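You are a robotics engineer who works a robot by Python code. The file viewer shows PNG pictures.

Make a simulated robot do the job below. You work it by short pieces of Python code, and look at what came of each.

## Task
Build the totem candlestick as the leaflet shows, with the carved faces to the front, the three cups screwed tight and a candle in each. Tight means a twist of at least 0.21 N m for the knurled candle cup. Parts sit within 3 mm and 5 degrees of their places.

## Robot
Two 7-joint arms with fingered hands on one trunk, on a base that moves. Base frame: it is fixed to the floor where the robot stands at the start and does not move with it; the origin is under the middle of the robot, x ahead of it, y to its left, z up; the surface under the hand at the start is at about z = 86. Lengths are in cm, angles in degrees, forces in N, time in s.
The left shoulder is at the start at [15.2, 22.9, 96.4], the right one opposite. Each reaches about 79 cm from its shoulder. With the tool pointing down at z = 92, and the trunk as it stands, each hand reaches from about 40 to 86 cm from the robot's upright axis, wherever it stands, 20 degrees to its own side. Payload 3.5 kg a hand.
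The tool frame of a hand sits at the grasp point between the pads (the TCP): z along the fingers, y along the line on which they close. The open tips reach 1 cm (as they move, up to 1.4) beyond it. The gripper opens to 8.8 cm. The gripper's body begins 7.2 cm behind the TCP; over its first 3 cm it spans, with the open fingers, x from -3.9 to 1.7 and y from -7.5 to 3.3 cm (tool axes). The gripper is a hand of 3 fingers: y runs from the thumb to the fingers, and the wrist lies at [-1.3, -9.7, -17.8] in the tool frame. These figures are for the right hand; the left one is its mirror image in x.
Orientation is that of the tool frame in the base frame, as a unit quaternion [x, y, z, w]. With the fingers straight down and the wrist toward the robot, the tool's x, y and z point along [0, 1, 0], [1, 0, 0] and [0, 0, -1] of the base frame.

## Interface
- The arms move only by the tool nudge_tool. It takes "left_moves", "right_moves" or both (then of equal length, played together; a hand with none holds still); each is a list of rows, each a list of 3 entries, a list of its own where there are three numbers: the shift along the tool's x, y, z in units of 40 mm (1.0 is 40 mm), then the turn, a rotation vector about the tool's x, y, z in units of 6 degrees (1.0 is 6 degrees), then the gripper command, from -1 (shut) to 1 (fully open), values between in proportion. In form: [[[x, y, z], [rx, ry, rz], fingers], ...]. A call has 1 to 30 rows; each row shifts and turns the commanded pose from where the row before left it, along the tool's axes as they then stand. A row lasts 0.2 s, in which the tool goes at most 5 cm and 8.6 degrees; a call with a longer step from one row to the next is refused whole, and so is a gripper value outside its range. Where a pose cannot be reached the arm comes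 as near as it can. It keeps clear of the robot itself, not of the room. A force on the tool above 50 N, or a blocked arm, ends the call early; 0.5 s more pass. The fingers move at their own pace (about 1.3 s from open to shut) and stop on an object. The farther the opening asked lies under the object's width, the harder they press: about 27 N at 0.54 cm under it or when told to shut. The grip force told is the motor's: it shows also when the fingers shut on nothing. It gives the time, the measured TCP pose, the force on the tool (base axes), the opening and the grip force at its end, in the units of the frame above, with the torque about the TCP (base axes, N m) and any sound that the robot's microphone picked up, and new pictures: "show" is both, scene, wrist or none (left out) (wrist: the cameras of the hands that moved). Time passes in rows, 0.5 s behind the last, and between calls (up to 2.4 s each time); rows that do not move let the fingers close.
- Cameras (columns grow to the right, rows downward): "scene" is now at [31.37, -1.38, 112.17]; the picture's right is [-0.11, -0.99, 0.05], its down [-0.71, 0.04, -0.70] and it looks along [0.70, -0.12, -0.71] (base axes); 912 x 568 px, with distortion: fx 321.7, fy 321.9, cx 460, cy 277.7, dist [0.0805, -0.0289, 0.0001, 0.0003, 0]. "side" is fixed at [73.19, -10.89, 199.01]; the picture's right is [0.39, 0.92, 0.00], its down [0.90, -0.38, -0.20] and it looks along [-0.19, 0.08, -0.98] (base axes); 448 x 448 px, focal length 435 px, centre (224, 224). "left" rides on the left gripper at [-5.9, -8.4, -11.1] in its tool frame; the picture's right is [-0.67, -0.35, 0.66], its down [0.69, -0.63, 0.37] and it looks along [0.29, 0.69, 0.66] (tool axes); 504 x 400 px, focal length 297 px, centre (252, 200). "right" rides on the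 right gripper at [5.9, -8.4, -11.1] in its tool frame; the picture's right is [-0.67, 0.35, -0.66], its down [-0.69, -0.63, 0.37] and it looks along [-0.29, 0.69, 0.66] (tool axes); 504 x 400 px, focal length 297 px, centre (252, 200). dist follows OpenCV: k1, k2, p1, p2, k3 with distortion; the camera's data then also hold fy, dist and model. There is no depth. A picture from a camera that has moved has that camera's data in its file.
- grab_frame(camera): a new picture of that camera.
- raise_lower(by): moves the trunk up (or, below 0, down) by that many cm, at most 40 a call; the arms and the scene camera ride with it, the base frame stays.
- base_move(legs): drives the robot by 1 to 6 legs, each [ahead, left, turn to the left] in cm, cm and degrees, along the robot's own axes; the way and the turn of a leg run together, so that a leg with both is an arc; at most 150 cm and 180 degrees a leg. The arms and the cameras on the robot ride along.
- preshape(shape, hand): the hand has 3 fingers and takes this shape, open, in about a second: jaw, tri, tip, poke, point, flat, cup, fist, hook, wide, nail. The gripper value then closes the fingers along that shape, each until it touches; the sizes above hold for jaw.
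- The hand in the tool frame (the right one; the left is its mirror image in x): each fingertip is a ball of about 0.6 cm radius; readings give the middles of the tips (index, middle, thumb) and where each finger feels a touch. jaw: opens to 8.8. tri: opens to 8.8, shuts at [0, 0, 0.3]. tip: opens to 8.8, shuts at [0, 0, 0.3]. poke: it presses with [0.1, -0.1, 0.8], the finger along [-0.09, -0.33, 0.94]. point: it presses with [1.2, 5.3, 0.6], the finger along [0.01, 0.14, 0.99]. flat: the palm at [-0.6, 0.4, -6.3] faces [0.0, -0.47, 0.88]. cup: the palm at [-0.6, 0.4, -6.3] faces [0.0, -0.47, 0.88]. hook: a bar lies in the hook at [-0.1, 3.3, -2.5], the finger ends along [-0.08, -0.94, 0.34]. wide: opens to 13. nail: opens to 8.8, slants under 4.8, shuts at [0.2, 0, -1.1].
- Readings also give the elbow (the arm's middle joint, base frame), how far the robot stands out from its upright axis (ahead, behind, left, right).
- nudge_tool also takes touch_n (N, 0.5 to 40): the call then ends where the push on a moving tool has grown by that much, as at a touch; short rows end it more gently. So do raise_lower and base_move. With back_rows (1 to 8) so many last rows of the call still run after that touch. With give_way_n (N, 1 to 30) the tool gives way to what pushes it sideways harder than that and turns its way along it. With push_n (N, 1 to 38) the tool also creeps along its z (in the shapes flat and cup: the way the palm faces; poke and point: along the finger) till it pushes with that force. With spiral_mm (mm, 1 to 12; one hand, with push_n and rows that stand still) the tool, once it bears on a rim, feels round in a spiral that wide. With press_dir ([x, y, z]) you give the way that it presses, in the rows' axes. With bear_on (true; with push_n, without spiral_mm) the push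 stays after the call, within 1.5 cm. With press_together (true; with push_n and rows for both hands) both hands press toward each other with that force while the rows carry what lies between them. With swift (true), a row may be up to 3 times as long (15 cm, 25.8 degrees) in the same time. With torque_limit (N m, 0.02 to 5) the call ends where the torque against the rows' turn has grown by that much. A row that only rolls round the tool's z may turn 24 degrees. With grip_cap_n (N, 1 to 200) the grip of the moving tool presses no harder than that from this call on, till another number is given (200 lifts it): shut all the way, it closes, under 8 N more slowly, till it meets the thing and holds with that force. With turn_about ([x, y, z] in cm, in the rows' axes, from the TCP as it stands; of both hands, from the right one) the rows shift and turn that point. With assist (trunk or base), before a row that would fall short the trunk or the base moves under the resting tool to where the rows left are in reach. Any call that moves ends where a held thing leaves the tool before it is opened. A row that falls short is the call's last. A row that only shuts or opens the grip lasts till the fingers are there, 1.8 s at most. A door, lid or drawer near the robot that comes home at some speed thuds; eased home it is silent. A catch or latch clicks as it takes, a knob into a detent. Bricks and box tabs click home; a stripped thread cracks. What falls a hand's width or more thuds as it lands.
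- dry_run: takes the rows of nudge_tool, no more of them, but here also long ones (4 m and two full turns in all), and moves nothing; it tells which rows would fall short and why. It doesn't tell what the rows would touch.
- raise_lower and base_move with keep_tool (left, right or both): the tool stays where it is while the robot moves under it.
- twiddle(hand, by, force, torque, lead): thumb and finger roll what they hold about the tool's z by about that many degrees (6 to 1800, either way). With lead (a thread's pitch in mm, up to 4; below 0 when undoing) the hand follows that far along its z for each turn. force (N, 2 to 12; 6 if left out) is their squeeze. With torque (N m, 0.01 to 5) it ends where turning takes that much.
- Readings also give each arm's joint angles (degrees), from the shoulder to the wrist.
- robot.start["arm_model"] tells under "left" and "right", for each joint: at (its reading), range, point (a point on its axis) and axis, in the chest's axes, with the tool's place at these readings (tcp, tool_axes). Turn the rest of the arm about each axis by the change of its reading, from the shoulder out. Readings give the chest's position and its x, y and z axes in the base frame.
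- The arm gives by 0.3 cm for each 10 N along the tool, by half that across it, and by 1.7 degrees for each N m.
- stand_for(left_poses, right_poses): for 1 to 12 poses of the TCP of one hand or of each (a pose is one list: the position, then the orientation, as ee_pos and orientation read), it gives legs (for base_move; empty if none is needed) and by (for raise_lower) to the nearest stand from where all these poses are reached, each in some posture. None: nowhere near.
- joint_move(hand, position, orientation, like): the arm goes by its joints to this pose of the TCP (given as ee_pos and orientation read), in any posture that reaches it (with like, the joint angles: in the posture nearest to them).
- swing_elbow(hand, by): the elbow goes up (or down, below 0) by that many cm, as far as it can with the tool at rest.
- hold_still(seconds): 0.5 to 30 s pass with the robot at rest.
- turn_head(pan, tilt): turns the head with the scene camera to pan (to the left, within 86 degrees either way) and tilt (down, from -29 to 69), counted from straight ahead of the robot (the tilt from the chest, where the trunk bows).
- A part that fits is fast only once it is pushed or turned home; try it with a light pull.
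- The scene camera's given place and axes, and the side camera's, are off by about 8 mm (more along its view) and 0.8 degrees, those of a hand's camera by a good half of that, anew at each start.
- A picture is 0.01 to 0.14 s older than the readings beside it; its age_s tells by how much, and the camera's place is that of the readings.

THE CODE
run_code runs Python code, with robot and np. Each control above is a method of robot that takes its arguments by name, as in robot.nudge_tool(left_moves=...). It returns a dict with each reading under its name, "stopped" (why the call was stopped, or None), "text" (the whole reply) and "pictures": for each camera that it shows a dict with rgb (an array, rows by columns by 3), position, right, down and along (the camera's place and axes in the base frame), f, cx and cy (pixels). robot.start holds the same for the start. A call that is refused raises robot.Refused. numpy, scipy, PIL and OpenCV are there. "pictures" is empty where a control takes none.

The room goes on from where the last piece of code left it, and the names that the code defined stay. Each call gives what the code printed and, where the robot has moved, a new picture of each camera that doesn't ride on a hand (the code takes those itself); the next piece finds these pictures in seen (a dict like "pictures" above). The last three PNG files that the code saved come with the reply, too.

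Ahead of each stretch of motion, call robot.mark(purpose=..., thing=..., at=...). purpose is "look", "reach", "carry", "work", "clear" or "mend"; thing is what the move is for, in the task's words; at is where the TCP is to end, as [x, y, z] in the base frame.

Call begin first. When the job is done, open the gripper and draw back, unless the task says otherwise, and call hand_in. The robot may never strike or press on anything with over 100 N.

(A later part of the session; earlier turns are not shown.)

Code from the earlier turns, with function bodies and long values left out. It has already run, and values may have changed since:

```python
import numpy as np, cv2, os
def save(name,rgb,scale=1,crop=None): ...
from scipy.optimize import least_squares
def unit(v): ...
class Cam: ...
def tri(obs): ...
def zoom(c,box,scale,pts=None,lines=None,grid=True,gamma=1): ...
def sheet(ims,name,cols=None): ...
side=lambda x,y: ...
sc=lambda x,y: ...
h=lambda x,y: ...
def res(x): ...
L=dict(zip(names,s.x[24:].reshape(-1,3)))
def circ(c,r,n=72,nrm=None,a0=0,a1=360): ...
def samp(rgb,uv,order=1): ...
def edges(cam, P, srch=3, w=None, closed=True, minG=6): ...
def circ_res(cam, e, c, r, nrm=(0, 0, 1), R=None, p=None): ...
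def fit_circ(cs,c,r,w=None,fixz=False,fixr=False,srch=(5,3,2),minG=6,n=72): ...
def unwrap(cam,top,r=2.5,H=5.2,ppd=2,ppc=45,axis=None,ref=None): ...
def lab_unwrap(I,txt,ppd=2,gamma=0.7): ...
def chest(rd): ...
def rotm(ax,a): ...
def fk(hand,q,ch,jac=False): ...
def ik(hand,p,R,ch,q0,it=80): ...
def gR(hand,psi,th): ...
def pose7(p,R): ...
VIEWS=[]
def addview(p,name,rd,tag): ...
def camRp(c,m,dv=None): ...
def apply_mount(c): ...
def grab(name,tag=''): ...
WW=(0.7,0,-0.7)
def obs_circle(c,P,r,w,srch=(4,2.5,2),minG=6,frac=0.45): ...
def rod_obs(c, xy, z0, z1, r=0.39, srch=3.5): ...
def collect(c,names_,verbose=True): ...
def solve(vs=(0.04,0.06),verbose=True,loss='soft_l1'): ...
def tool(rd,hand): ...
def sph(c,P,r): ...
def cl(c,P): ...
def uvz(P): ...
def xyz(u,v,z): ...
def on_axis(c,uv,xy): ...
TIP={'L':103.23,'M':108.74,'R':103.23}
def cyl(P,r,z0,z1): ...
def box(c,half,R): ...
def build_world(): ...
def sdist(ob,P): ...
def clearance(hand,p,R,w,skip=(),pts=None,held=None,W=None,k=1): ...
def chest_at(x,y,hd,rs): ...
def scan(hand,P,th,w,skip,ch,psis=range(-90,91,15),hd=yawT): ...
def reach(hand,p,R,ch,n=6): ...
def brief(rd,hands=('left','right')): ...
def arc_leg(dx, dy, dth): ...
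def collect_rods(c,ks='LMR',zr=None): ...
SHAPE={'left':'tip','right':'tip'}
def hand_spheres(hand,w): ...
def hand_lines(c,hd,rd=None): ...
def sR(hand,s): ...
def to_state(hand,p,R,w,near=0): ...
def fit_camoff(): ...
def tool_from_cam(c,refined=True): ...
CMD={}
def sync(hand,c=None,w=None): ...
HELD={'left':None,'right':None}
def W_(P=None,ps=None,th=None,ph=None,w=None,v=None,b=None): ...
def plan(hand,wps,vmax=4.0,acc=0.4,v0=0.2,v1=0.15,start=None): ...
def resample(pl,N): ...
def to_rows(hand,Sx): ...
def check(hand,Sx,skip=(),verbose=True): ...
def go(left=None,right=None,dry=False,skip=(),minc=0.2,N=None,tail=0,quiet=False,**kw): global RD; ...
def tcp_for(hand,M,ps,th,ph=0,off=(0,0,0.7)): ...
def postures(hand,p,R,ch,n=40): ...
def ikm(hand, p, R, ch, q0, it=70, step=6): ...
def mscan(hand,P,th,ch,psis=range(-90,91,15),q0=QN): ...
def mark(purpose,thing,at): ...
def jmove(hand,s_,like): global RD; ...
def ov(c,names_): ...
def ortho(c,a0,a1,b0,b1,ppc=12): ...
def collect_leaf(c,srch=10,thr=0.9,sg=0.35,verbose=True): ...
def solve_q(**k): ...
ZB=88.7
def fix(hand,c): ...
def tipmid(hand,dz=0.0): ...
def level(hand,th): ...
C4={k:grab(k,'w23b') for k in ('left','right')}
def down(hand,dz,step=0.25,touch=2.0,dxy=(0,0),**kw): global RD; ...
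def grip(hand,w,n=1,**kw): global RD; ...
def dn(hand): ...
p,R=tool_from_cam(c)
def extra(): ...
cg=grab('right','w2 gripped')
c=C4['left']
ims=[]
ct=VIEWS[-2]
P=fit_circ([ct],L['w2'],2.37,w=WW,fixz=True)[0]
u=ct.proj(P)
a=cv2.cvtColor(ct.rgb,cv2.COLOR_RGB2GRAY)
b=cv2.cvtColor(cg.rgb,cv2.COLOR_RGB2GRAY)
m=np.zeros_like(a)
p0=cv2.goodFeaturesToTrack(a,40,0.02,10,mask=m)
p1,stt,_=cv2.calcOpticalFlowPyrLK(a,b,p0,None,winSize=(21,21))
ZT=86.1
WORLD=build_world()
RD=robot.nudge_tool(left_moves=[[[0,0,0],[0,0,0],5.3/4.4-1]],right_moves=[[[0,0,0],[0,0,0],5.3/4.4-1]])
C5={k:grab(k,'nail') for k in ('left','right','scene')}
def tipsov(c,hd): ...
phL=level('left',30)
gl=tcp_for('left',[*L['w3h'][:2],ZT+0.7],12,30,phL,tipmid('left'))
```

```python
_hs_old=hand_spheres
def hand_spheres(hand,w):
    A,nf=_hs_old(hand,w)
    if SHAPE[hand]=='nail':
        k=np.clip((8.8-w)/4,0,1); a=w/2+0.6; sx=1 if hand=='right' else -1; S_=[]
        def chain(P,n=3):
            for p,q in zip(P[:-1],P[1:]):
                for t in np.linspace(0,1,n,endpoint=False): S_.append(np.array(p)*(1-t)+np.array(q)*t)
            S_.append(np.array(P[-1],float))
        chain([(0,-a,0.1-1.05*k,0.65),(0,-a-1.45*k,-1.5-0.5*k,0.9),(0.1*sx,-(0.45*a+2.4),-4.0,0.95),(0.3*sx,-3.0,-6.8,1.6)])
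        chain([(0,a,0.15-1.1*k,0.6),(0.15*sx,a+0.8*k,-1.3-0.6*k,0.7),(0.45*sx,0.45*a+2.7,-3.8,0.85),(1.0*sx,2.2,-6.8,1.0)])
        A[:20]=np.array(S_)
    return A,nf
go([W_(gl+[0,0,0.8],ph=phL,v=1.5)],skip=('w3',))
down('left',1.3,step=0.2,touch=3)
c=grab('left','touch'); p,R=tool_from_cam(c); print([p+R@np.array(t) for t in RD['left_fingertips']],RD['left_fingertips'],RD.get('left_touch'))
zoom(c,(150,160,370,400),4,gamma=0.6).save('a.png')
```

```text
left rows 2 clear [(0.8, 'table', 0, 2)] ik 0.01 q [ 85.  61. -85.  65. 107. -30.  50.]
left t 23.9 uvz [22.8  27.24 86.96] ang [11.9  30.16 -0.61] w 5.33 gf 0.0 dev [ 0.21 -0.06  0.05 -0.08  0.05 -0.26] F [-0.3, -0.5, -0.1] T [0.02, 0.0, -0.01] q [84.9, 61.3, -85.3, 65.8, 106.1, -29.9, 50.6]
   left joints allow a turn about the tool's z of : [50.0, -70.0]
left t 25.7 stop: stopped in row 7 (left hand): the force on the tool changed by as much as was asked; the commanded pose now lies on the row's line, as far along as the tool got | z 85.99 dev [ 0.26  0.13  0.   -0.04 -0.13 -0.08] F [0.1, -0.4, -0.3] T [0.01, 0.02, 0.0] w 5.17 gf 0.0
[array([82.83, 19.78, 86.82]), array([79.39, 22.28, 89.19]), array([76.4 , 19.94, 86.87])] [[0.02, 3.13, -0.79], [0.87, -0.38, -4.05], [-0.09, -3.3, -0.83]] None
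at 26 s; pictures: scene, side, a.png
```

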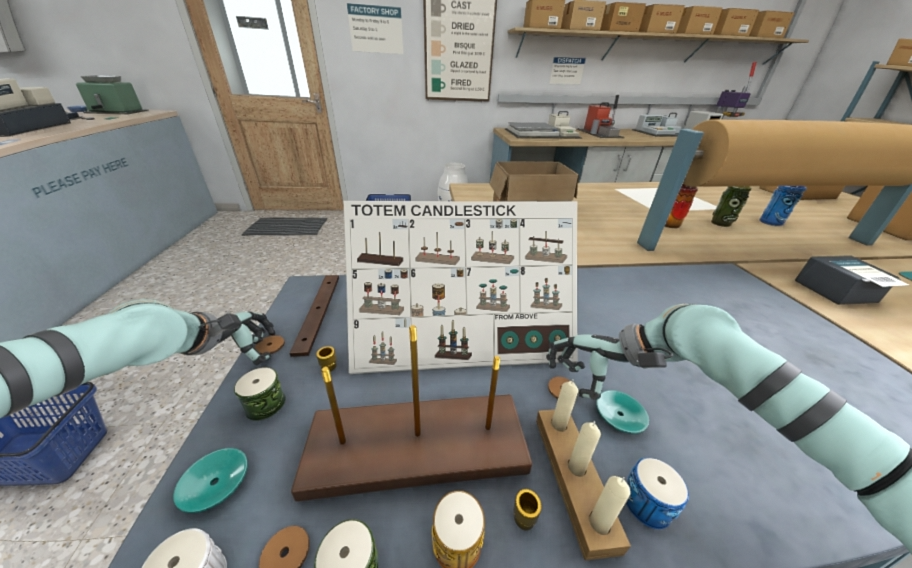

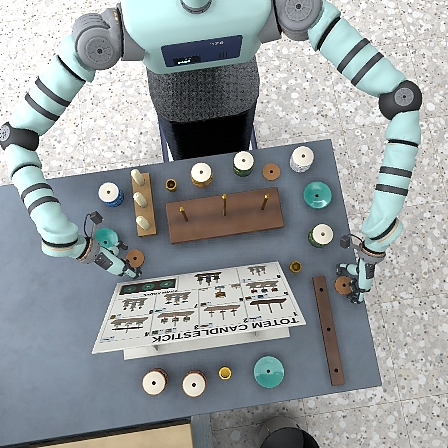

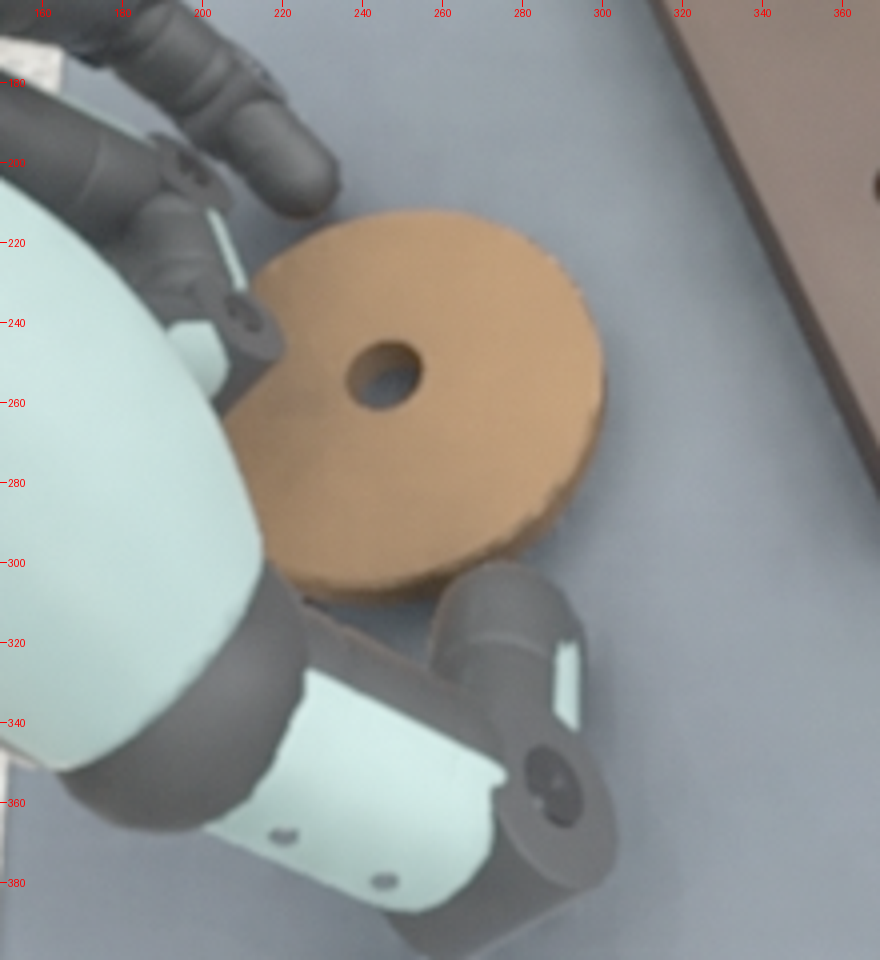

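```python
fix('left',c)
mark('reach','washer',CMD['left'])
RD=robot.nudge_tool(left_moves=[[[0,0,0],[0,0,0],5.3/4.4-1]]*3,push_n=4,press_dir=dn('left')); brief(RD,('left',))
grip('left',0,n=1,grip_cap_n=4,push_n=4,press_dir=dn('left'))
cg=grab('left','w3 gripped'); p,R=tool_from_cam(cg); print(p,[p+R@np.array(t) for t in RD['left_fingertips']])
print(fit_circ([cg],L['w3h'],2.37,w=WW,fixz=True)[:3],L['w3h'])
zoom(cg,(150,160,370,400),4,gamma=0.6).save('a.png')
```

```text
left fix [ 0.18  0.09  0.14  0.03 -0.03 -0.04]
t 26.7 stopped: None
left [79.76, 19.5, 85.98] [0.697, 0.668, -0.184, 0.184] F [-1.2, 0.7, 4.0] T [0.0, 0.08, -0.02] w 5.17 gf 0.1 tips [[0.02, 3.13, -0.79], [0.87, -0.38, -4.05], [-0.09, -3.3, -0.83]] q [83.7, 60.4, -84.6, 64.6, 106.1, -29.3, 49.5]
   left_mean force : [-0.18, 0.18, 3.04]
   left_touch : [[0.32, 3.04, -0.23], None, [0.17, -3.07, -0.09]]
   right_mean force : [0.14, -0.09, -0.1]
   left joints allow a turn about the tool's z of : [0.0, -70.0]
left t 27.4 stop: None pos [79.84, 19.4, 85.87] w 4.34 gf 4.3 F [0.3, -0.3, 0.0] tips [[-0.05, 2.74, -1.02], [0.87, -0.38, -4.05], [0.04, -2.75, -1.14]]
   left_touch : [[0.1, 2.37, -0.95], None, [0.1, -2.29, -0.86]]
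[79.68 19.49 85.81] [array([82.43, 19.85, 86.73]), array([79.38, 22.29, 88.87]), array([76.95, 20.2 , 86.76])]
(array([79.51, 20.  , 86.64]), np.float64(2.3767366430700165), np.float64(0.12472314886371075)) [79.41 19.82 86.64]
at 27 s; pictures: scene, side, a.png
```

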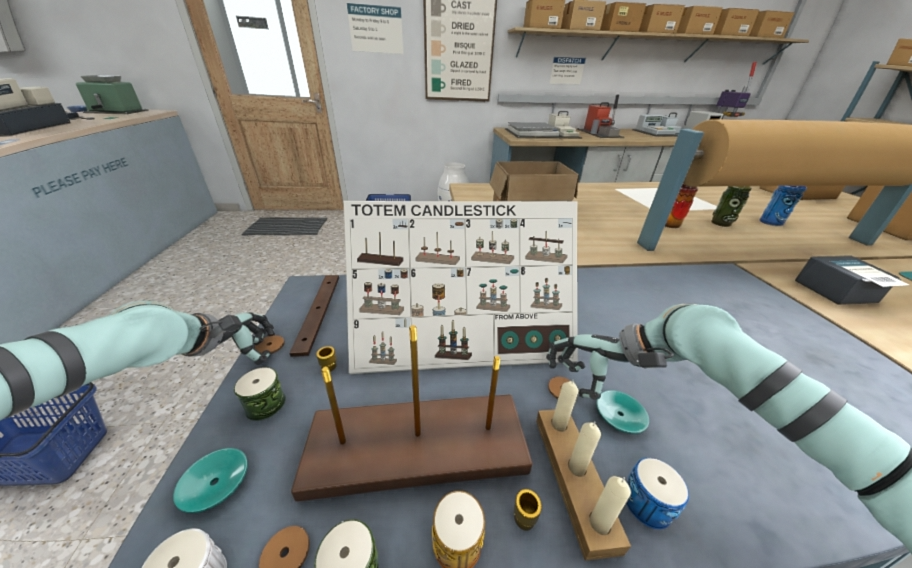

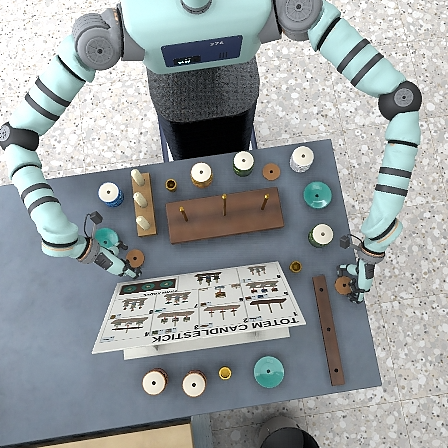

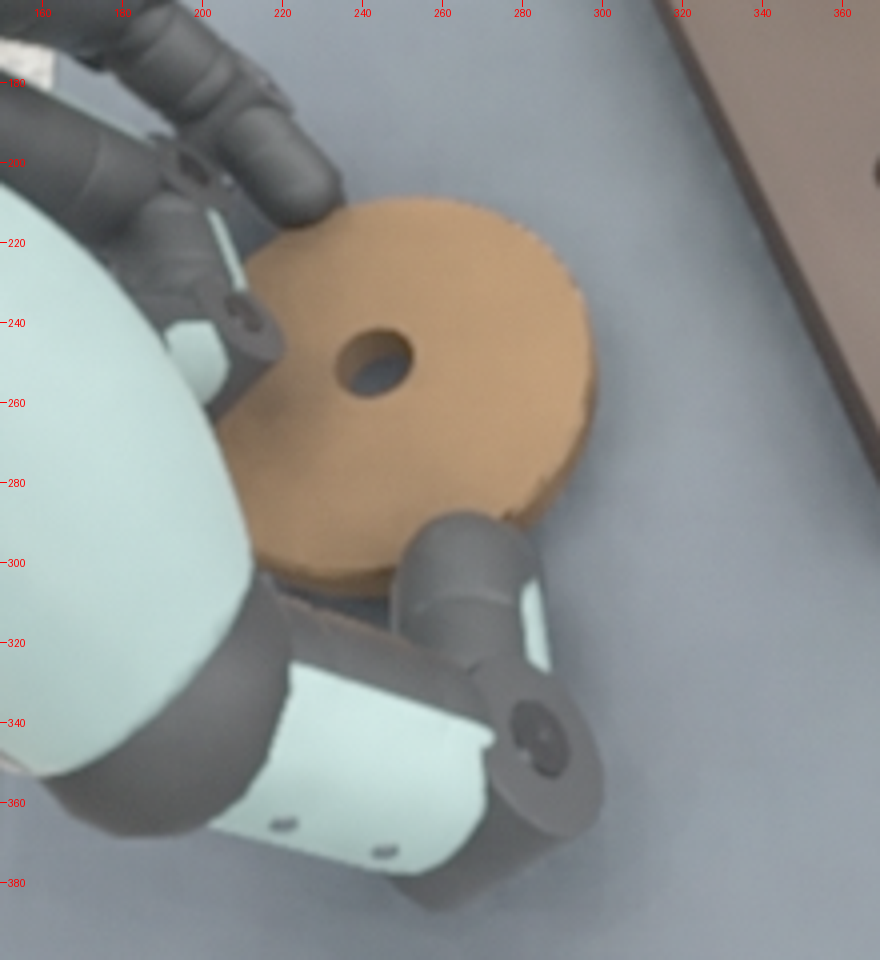

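```python
fix('left',cg)
def fit_disc(c,P,r,w,hole=None,hr=0.445,whole=(-.8,-.3,0),n0=(0,0,1),srch=(5,3,2),cs=None):
    # full pose (centre, normal) of a disc of known radius, with its hole, from one or more pictures
    cs=cs or [c]; P=np.array(P,float); nr=unit(n0)
    for sr in srch:
        E=[edges(k,circ(P,r,90,nr),sr,w) for k in cs]; Hh=[edges(k,circ(P,hr,30,nr),min(sr,3),whole) for k in cs] if hole else []
        def f(x):
            n_=unit([x[3],x[4],1]); o=[circ_res(k,e,x[:3],r,n_) for k,e in zip(cs,E) if len(e)]+[circ_res(k,e,x[:3],x[5],n_) for k,e in zip(cs,Hh) if len(e)]
            return np.r_[np.concatenate(o),(x[5]-hr)*3]
        s=least_squares(f,np.r_[P,nr[:2]/nr[2],hr],loss='cauchy',f_scale=0.25); P=s.x[:3]; nr=unit([s.x[3],s.x[4],1])
    return P,nr,np.median(np.abs(s.fun)),int((np.abs(s.fun)<0.4).sum())
def inhand(c,P,nr=None):
    p,R=tool_from_cam(c); return R.T@(P-p),(None if nr is None else R.T@nr)
P,nr,e,n=fit_disc(cg,[79.51,20.0,86.64],2.372,WW,True); print(P,np.degrees(nr[:2]),e,n,inhand(cg,P,nr))
phR=level('right',30); gr=tcp_for('right',[*L['w2'][:2],ZT+0.7],25,30,phR,tipmid('right'))
mark('reach','washer',gr)
go([W_(CMD['left'][:3]+[0,0,1.6],v=0.8)],[W_(gr+[0,0,0.8],ph=phR,v=1.5),W_(gr+[0,0,0.35],v=0.6)],skip=('w3','w2','table'))
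c1=grab('left','lift'); P1,nr,e,n=fit_disc(c1,P+[0,0,1.6],2.372,WW,True); print(P1,np.degrees(nr[:2]),e,n,inhand(c1,P1,nr),RD.get('left_touch'))
RD=robot.nudge_tool(right_moves=[[[0,0,0],[0,0,0],5.3/4.4-1]]*6,push_n=4,press_dir=dn('right')); brief(RD,('right',))
```

```text
left fix [-0.01  0.01 -0.32 -0.02  0.09  0.  ]
[79.59 19.97 86.6 ] [ 0.98 -0.98] 0.12117357842546357 63 (array([ 0.02, -0.1 , -0.93]), array([-0.52,  0.02, -0.86]))
left rows 3 clear [(4.0, 'bar', 0, 2)] ik 0.02 q [ 85.  61. -84.  64. 107. -31.  49.]
right rows 3 clear [(0.5, 'd2', 3, 3)] ik 0.01 q [ 45.  61. -26.  89. 115. -70.  23.]
left t 29.1 uvz [22.85 27.36 87.44] ang [11.9  30.16 -0.61] w 4.24 gf 4.4 dev [ 0.12 -0.05  0.03 -0.09 -0.02 -0.23] F [-0.1, 0.5, -0.1] T [0.02, 0.0, 0.0] q [84.9, 61.6, -84.4, 65.9, 106.2, -30.9, 50.8]
right t 29.1 uvz [  7.29 -24.53  86.56] ang [25.08 29.84 -0.31] w 5.37 gf 0.1 dev [-0.05 -0.15  0.09 -0.07 -0.17 -0.42] F [-0.3, 0.5, -0.8] T [-0.02, -0.01, 0.0] q [44.0, 61.8, -25.3, 90.3, 114.6, -69.6, 23.3]
   left_touch : [[0.23, 2.51, -0.69], None, [0.15, -2.16, -0.92]]
   left joints allow a turn about the tool's z of : [50.0, -70.0]
   right joints allow a turn about the tool's z of : [140.0, -80.0]
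[79.69 19.99 88.07] [ 3.2  -3.61] 0.08598215876716864 61 (array([ 0.13, -0.03, -0.79]), array([-0.55,  0.07, -0.83])) [[0.23, 2.51, -0.69], None, [0.15, -2.16, -0.92]]
t 30.5 stopped: None
right [52.0, -27.06, 86.08] [0.615, 0.746, 0.165, -0.197] F [-0.7, -1.6, 3.1] T [-0.01, 0.04, 0.03] w 5.2 gf 0.0 tips [[-0.09, 3.23, -0.84], [-0.77, -0.23, -3.88], [0.14, -3.27, -0.89]] q [43.8, 61.3, -25.5, 89.8, 114.2, -69.4, 22.7]
   left_mean force : [-0.14, -0.11, -0.02]
   left_touch : [[0.27, 2.52, -0.63], None, [0.02, -2.21, -0.82]]
   right_mean force : [0.14, -0.27, 1.19]
   right_touch : [[-0.43, 3.05, -0.22], None, [-0.34, -3.12, -0.13]]
   right joints allow a turn about the tool's z of : [140.0, -80.0]
at 31 s; pictures: scene, side
```

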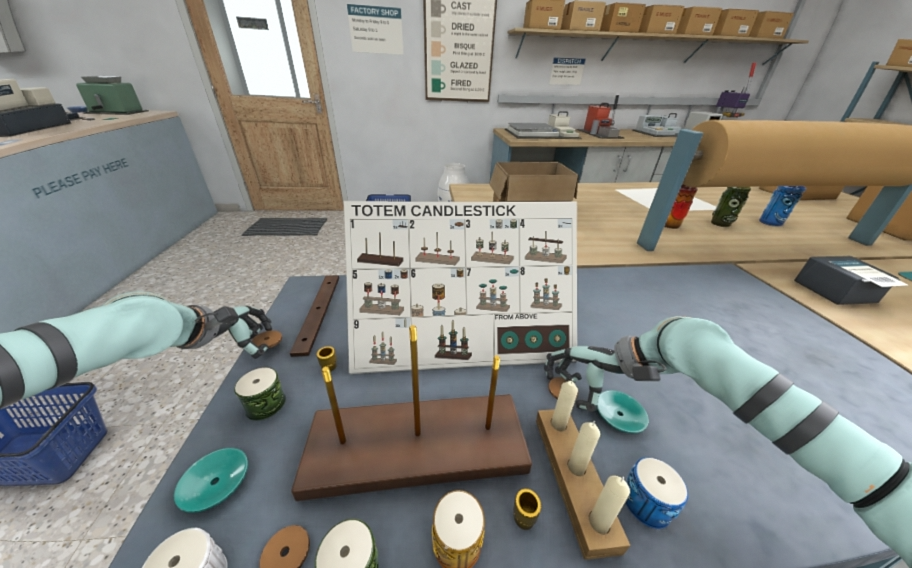

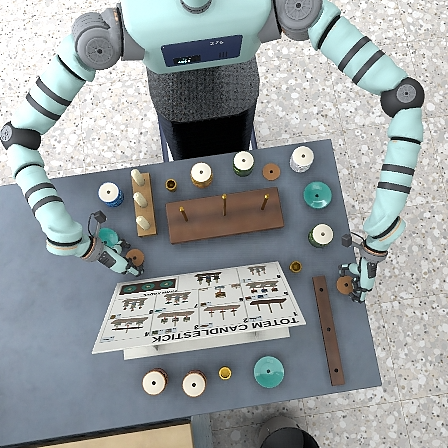

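```python
c2=grab('left','lift2'); P2,nr,e,n=fit_disc(c2,P1,2.372,WW,True); print(RD['clock'],P2,np.degrees(nr[:2]),e,n,inhand(c2,P2,nr),c2.proj(P2),c1.proj(P1))
grip('right',0,n=1,grip_cap_n=4,push_n=4,press_dir=dn('right'))
c3=grab('left','lift3'); P3,nr,e,n=fit_disc(c3,P1,2.372,WW,True); print(RD['clock'],P3,np.degrees(nr[:2]),e,n,inhand(c3,P3,nr),c3.proj(P3),RD['left_fingertips'])
cr=grab('right','w2 gripped'); Pr,nr,e,n=fit_disc(cr,L['w2'],2.372,WW,True); print(Pr,np.degrees(nr[:2]),e,n,inhand(cr,Pr,nr))
sheet([zoom(k,(170,170,340,380),3.2,gamma=0.6) for k in(c1,c3,cr)],'a.png')
```

```text
30.5 [79.65 19.98 88.07] [ 3.27 -3.42] 0.1126259682141774 59 (array([ 0.14, -0.03, -0.78]), array([-0.55,  0.07, -0.83])) [242.91 251.45] [242.88 251.46]
right t 31.2 stop: None pos [51.9, -26.98, 85.86] w 4.22 gf 4.1 F [-0.2, -0.2, 0.6] tips [[0.04, 2.71, -1.12], [-0.77, -0.23, -3.88], [0.1, -2.74, -1.05]]
   left_touch : [[0.25, 2.55, -0.51], None, [0.12, -2.22, -0.87]]
   right_touch : [[-0.2, 2.4, -0.67], None, [-0.15, -2.24, -0.63]]
31.2 [79.77 19.93 87.99] [ 5.38 -2.06] 0.11705910347828928 62 (array([ 0.14,  0.07, -0.69]), array([-0.53,  0.1 , -0.84])) [243.52 250.29] [[-0.03, 2.89, -1.05], [0.7, -0.32, -4.63], [-0.03, -2.65, -1.25]]
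[ 51.79 -27.58  86.6 ] [1.46 1.03] 0.1061287019742863 64 (array([-0.09, -0.25, -0.94]), array([ 0.51,  0.03, -0.86]))
at 31 s; pictures: scene, side, a.png
```

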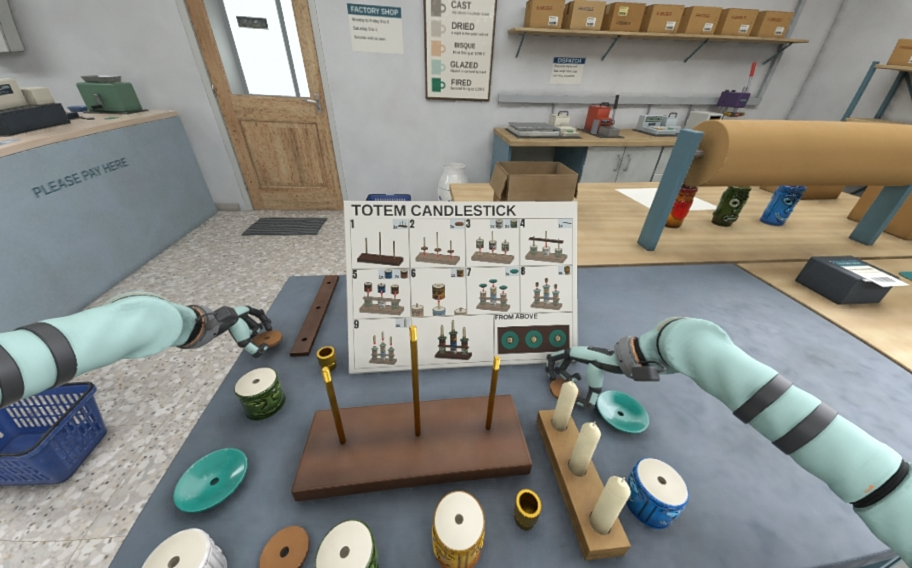

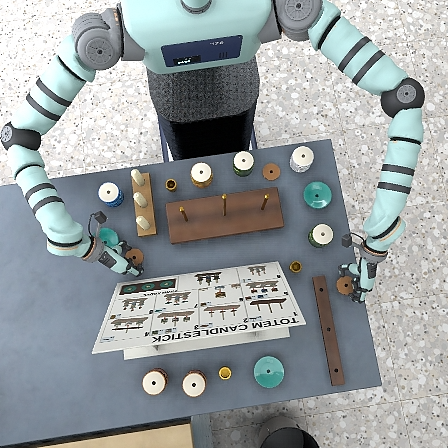

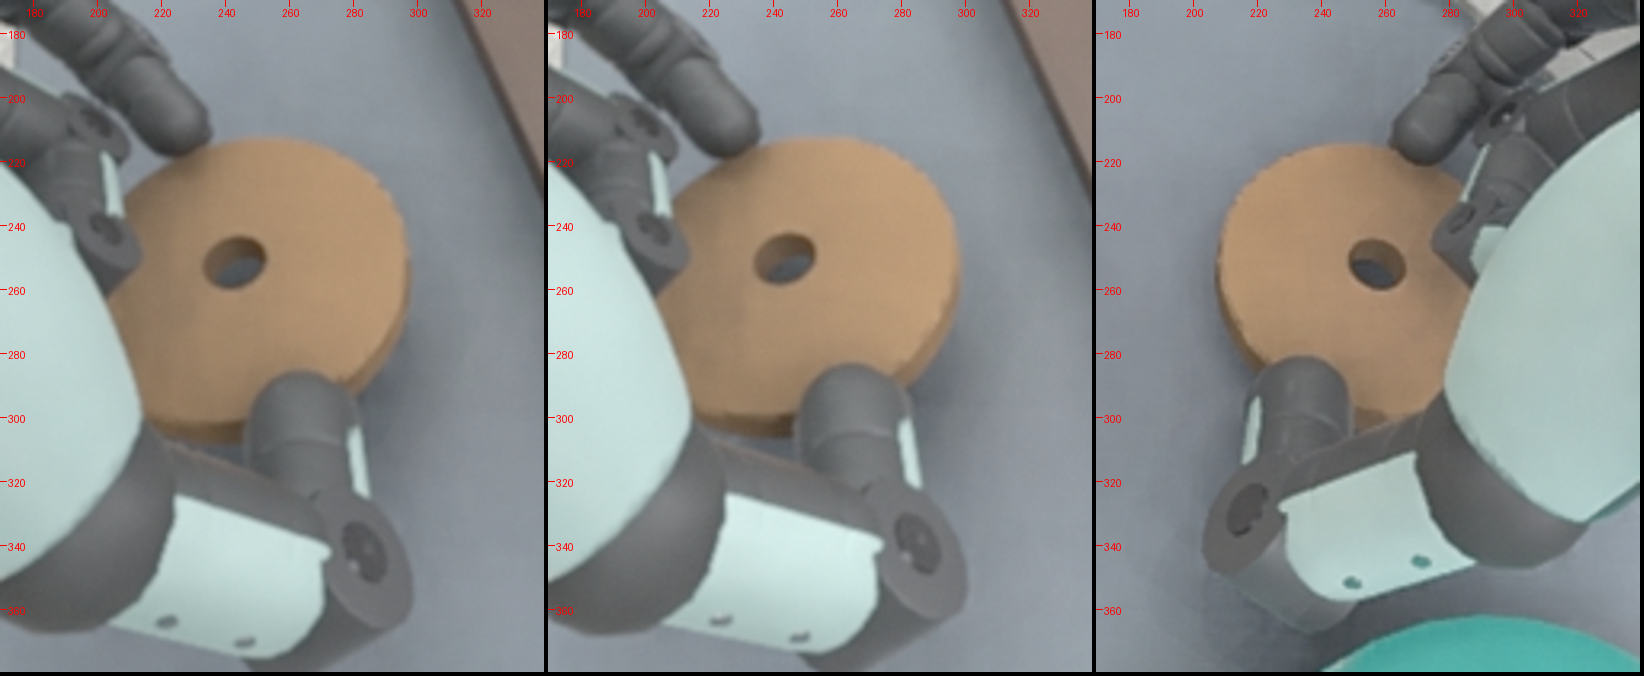

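```python
fix('right',cr)
mark('carry','washer',[*L['rodR'][:2],TIP['R']+1])
go(right=[W_(CMD['right'][:3]+[0,0,1.6],v=0.8)],skip=('w3','w2','table'),minc=0)
c4=grab('left','lift4'); P4,nr,e,n=fit_disc(c4,P3,2.372,WW,True); print(RD['clock'],P4,np.degrees(nr[:2]),e,n,inhand(c4,P4,nr),c4.proj(P4),RD['left_fingertips'],RD['left_gripper_width'],RD['left_gripper_force'])
cr2=grab('right','lift'); Pr2,nr,e,n=fit_disc(cr2,Pr+[0,0,1.6],2.372,WW,True); print(Pr2,np.degrees(nr[:2]),e,n,inhand(cr2,Pr2,nr),RD['right_fingertips'])
sheet([zoom(k,(170,170,340,380),3.2,gamma=0.6) for k in(c4,cr2)],'a.png')
```

```text
right fix [-0.13 -0.08 -0.64  0.01 -0.19 -0.22]
right rows 3 clear [(1.5, 'd2', 5, 0)] ik 0.01 q [ 45.  62. -26.  89. 115. -71.  24.]
right t 32.2 uvz [  7.21 -24.48  87.6 ] ang [25.13 29.7  -0.14] w 4.25 gf 3.8 dev [ 0.01 -0.    0.17 -0.03 -0.12 -0.04] F [1.2, -0.6, -0.4] T [-0.01, -0.02, 0.0] q [44.8, 62.8, -25.3, 91.2, 115.3, -70.3, 24.7]
   left_touch : [[0.32, 2.47, -0.56], None, [0.11, -2.19, -0.66]]
   right_touch : [[-0.34, 2.49, -0.61], None, [-0.18, -2.29, -0.53]]
   right joints allow a turn about the tool's z of : [140.0, -70.0]
32.2 [79.81 19.94 87.98] [ 5.87 -1.76] 0.1133484698429541 60 (array([ 0.13,  0.09, -0.69]), array([-0.52,  0.11, -0.84])) [243.54 249.83] [[-0.03, 2.89, -1.05], [0.7, -0.32, -4.63], [-0.03, -2.65, -1.25]] 4.2 4.4
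[ 51.87 -27.46  88.25] [2.21 1.04] 0.11378645282214248 61 (array([-0.11, -0.13, -0.91]), array([ 0.51,  0.04, -0.86])) [[-0.09, 2.77, -1.0], [-0.83, -0.27, -4.59], [0.1, -2.74, -1.05]]
at 32 s; pictures: scene, side, a.png
```

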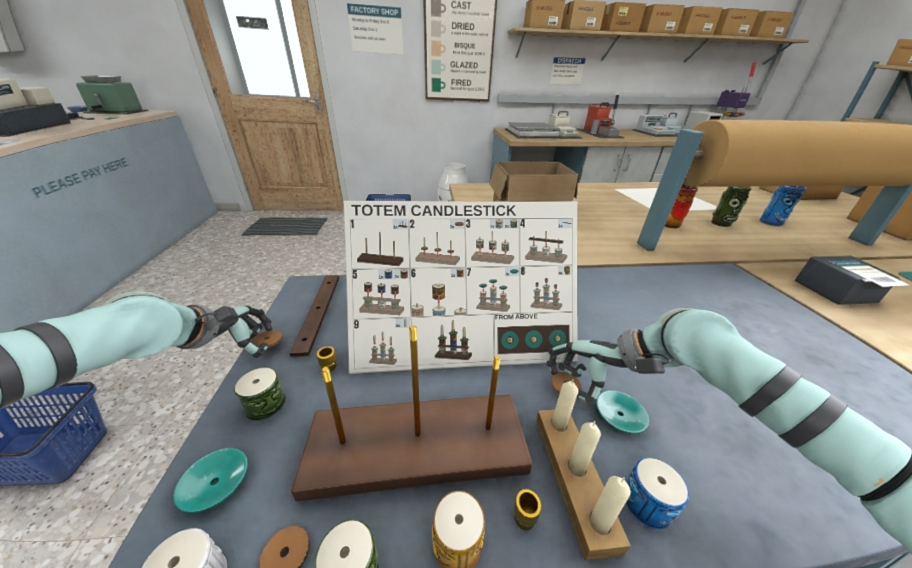

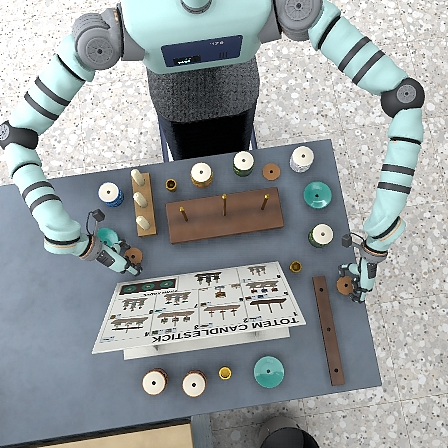

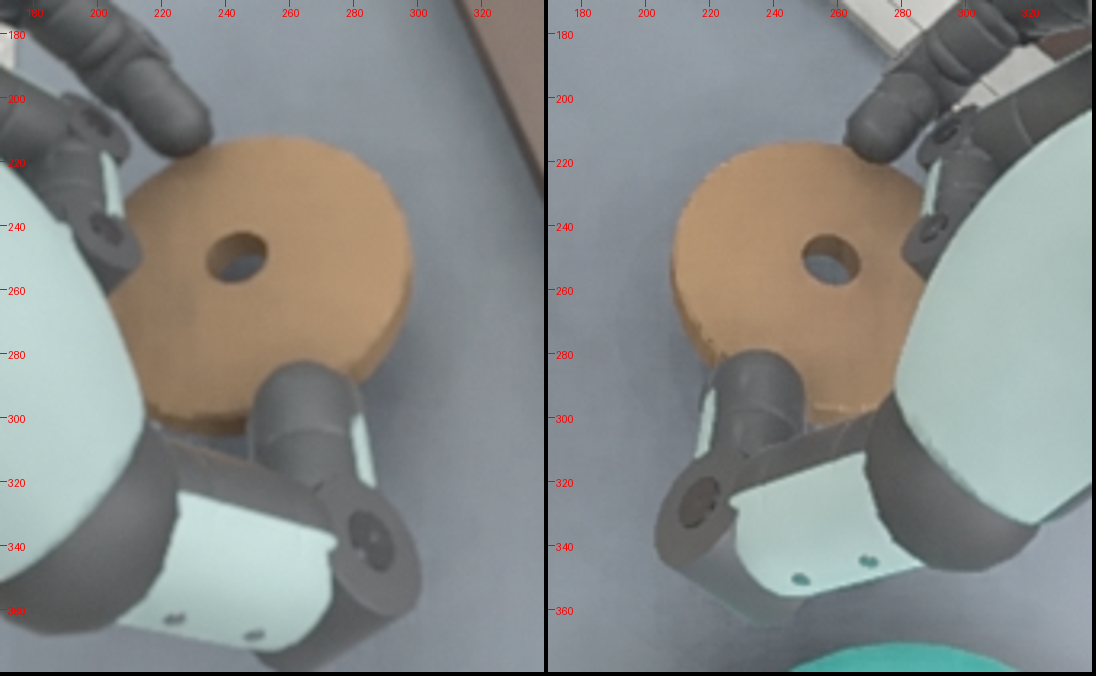

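```python
INH={}
def held_disc(ct,nt,r,h,rs=0.35):
    o=[]
    for t in np.arange(rs,max(h-rs,rs)+1e-6,max(0.9,1e-3)) if h>1.2 else [h/2]:
        for P in circ(ct-nt*t,r-rs,10,nt): o.append([*P,rs])
    return np.array(o)
def level_for(hand,nt,ps):
    f=least_squares(lambda a:(sR(hand,[0,0,0,ps,a[0],a[1]])@nt)[:2],[CMD[hand][4],0.]); return f.x
def place_state(hand,ct,nt,ps,P,th=None,ph=None):
    a=level_for(hand,nt,ps); th=a[0] if th is None else th; ph=a[1] if ph is None else ph
    return np.r_[np.asarray(P,float)-sR(hand,[0,0,0,ps,th,ph])@ct,ps,th,ph,CMD[hand][6]]
def WS(s_,d=(0,0,0),**k): return W_(s_[:3]+np.asarray(d,float),ps=s_[3],th=s_[4],ph=s_[5],**k)
INH['left']=inhand(c4,P4,fit_disc(c4,P4,2.372,WW,True)[1]); INH['right']=inhand(cr2,Pr2,fit_disc(cr2,Pr2,2.372,WW,True)[1])
for k in INH: HELD[k]=held_disc(*INH[k],2.37,0.55)
for n in('w2','w3'): WORLD.pop(n)
fix('left',c4); fix('right',cr2)
sL=place_state('left',*INH['left'],6,[*L['rodL'][:2],TIP['L']+1.4]); sRr=place_state('right',*INH['right'],-22,[*L['rodR'][:2],TIP['R']+1.4]); print(sL,sRr)
LW=[W_(CMD['left'][:3]+[0,0,7],v=3),WS(sL,[4,2.5,2.0],v=3.5),WS(sL,[0,0,1.5],v=2.5),WS(sL,v=1)]
RW=[W_(CMD['right'][:3]+[0,0,12],v=3,b=5),WS(sRr,[0.5,-4,2.0],v=3.5),WS(sRr,[0,0,1.5],v=2.5),WS(sRr,v=1)]
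go(LW+[WS(sL,[0,0,-14.5])],RW+[WS(sRr,[0,0,-14.5])],dry=True,skip=('rodL','rodR'))
go(LW,RW,dry=True);
```

```text
left fix [ 0.03 -0.01  0.04  0.05  0.07 -0.13]
right fix [-0.03  0.11  0.08 -0.07  0.   -0.01]
[ 53.29   7.71 103.7    6.    31.73  -6.45   0.  ] [ 48.96 -10.82 103.51 -22.    30.49  -2.34   0.  ]
left rows 18 clear [(0.3, 'base', 0, 18), (1.0, 'table', 58, 0), (5.2, 'bar', 56, 2), (5.9, 'g2', 3, 4)] ik 0.02 q [ 88.  69. -91. 132.  38. -61. 145.]
right rows 18 clear [(0.4, 'base', 0, 18), (1.1, 'd2', 3, 0), (3.6, 'k1', 0, 6), (4.4, 'rack', 52, 2)] ik 0.02 q [ 65.  58. -60. 132.  56. -96. 149.]
every row is in reach
left fingertips at the last pose, as now bent (base frame): [[56.1, 7.8, 90.3], [53.1, 10.8, 92.6], [50.8, 8.6, 89.9]]
right fingertips at the last pose, as now bent (base frame): [[51.0, -13.0, 90.0], [46.9, -13.1, 92.5], [46.6, -9.7, 89.9]]
left rows 14 clear [(1.0, 'table', 58, 0), (1.6, 'rodL', 59, 14), (5.0, 'bar', 56, 2), (5.9, 'g2', 3, 4)] ik 0.02 q [111.  78. -86. 134.  72. -61. 131.]
right rows 14 clear [(1.1, 'd2', 3, 0), (1.6, 'rodR', 55, 14), (3.7, 'k1', 0, 7), (4.1, 'rack', 52, 2)] ik 0.02 q [  85.   64.  -51.  133.   88. -106.  150.]
every row is in reach
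left fingertips at the last pose, as now bent (base frame): [[56.1, 7.8, 104.8], [53.1, 10.8, 107.1], [50.7, 8.6, 104.4]]
right fingertips at the last pose, as now bent (base frame): [[51.0, -13.1, 104.6], [46.9, -13.2, 107.1], [46.6, -9.8, 104.4]]
at 32 s; pictures: scene, side
```

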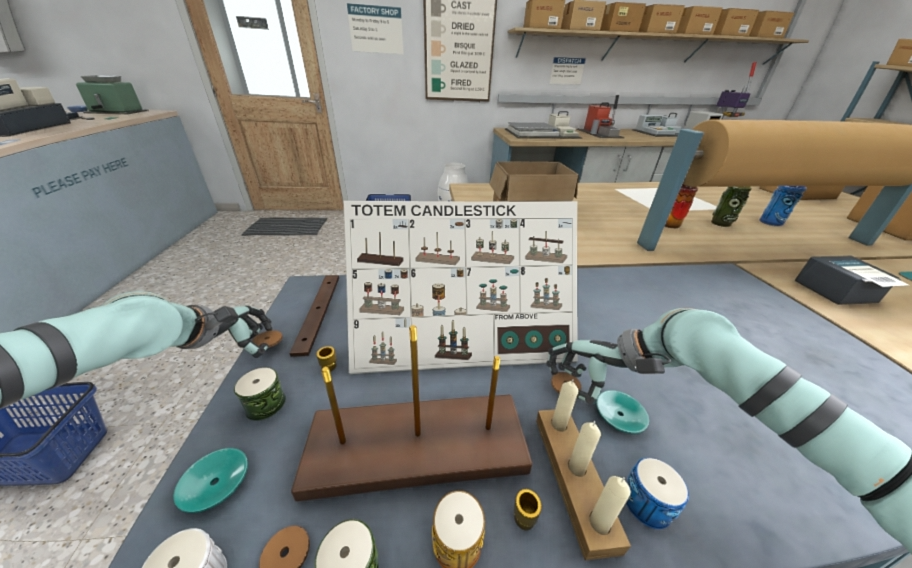

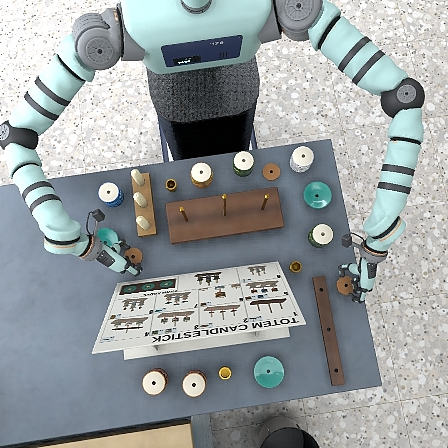

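```python
mark('carry','washers',sRr)
go(LW,RW)
C6={k:grab(k,'hover') for k in ('left','right','scene')}
def rodl(c,k,z0=None,z1=None):
    v=unit(np.r_[L['rod'+k][:2]-c.p[:2],0]); t=np.array([-v[1],v[0],0]); zs=np.linspace(z0 or ZB,z1 or TIP[k],8)
    return [c.proj(np.array([np.r_[L['rod'+k][:2],z]+sg*0.38*t for z in zs])) for sg in(1,-1)]
ims=[]
for k,rd_ in(('left','L'),('right','R')):
    c=C6[k]; p,R=tool_from_cam(c); P,nr,e,n=fit_disc(c,p+R@INH[k][0],2.372,WW,True,n0=R@INH[k][1]); print(k,P,np.degrees(nr[:2]),e,n,inhand(c,P,nr),'off',(P-L['rod'+rd_])[:2])
    ims.append(zoom(c,(0,0,504,400),1.9,lines=[cl(c,circ(P,2.372,nrm=nr))]+rodl(c,rd_)+rodl(c,'M')))
sheet(ims,'a.png'); zoom(C6['scene'],(250,280,600,480),4,lines=sum([rodl(C6['scene'],k) for k in 'LMR'],[])).save('b.png')
```

```text
left rows 14 clear [(1.0, 'table', 58, 0), (1.6, 'rodL', 59, 14), (5.0, 'bar', 56, 2), (5.9, 'g2', 3, 4)] ik 0.02 q [111.  78. -86. 134.  72. -61. 131.]
right rows 14 clear [(1.1, 'd2', 3, 0), (1.6, 'rodR', 55, 14), (3.7, 'k1', 0, 7), (4.1, 'rack', 52, 2)] ik 0.02 q [  85.   64.  -51.  133.   88. -106.  150.]
left t 35.3 uvz [  0.03   9.47 103.59] ang [ 5.89 31.51 -6.56] w 4.08 gf 3.8 dev [ 0.01 -0.03 -0.11 -0.11 -0.22 -0.11] F [0.2, -0.1, 1.0] T [-0.01, 0.0, -0.05] q [111.6, 79.0, -85.4, 135.0, 73.2, -62.6, 131.1]
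right t 35.3 uvz [  0.55  -9.62 103.42] ang [-21.78  30.38  -2.27] w 4.16 gf 4.4 dev [ 0.17 -0.14 -0.09  0.22 -0.11  0.07] F [0.4, 1.2, -0.1] T [-0.01, 0.01, -0.03] q [86.7, 65.4, -51.6, 133.6, 89.3, -105.8, 150.8]
   left_touch : [[0.3, 2.32, -0.53], None, [0.27, -2.27, -0.55]]
   right_touch : [[-0.3, 2.5, -0.59], None, [-0.21, -2.28, -0.5]]
   left joints allow a turn about the tool's z of : [40.0, -100.0]
   right joints allow a turn about the tool's z of : [20.0, -70.0]
left [ 53.19   8.08 103.93] [-4.17  0.03] 0.13105445564279827 49 (array([ 0.2 , -0.06, -0.59]), array([-0.53,  0.04, -0.85])) off [-0.2 -0.1]
right [ 48.7  -11.28 103.96] [2.73 4.65] 0.11538591134510777 53 (array([-0.22, -0.17, -0.8 ]), array([ 0.58,  0.03, -0.81])) off [ 0.2 -0.1]
at 35 s; pictures: scene, side, a.png, b.png
```

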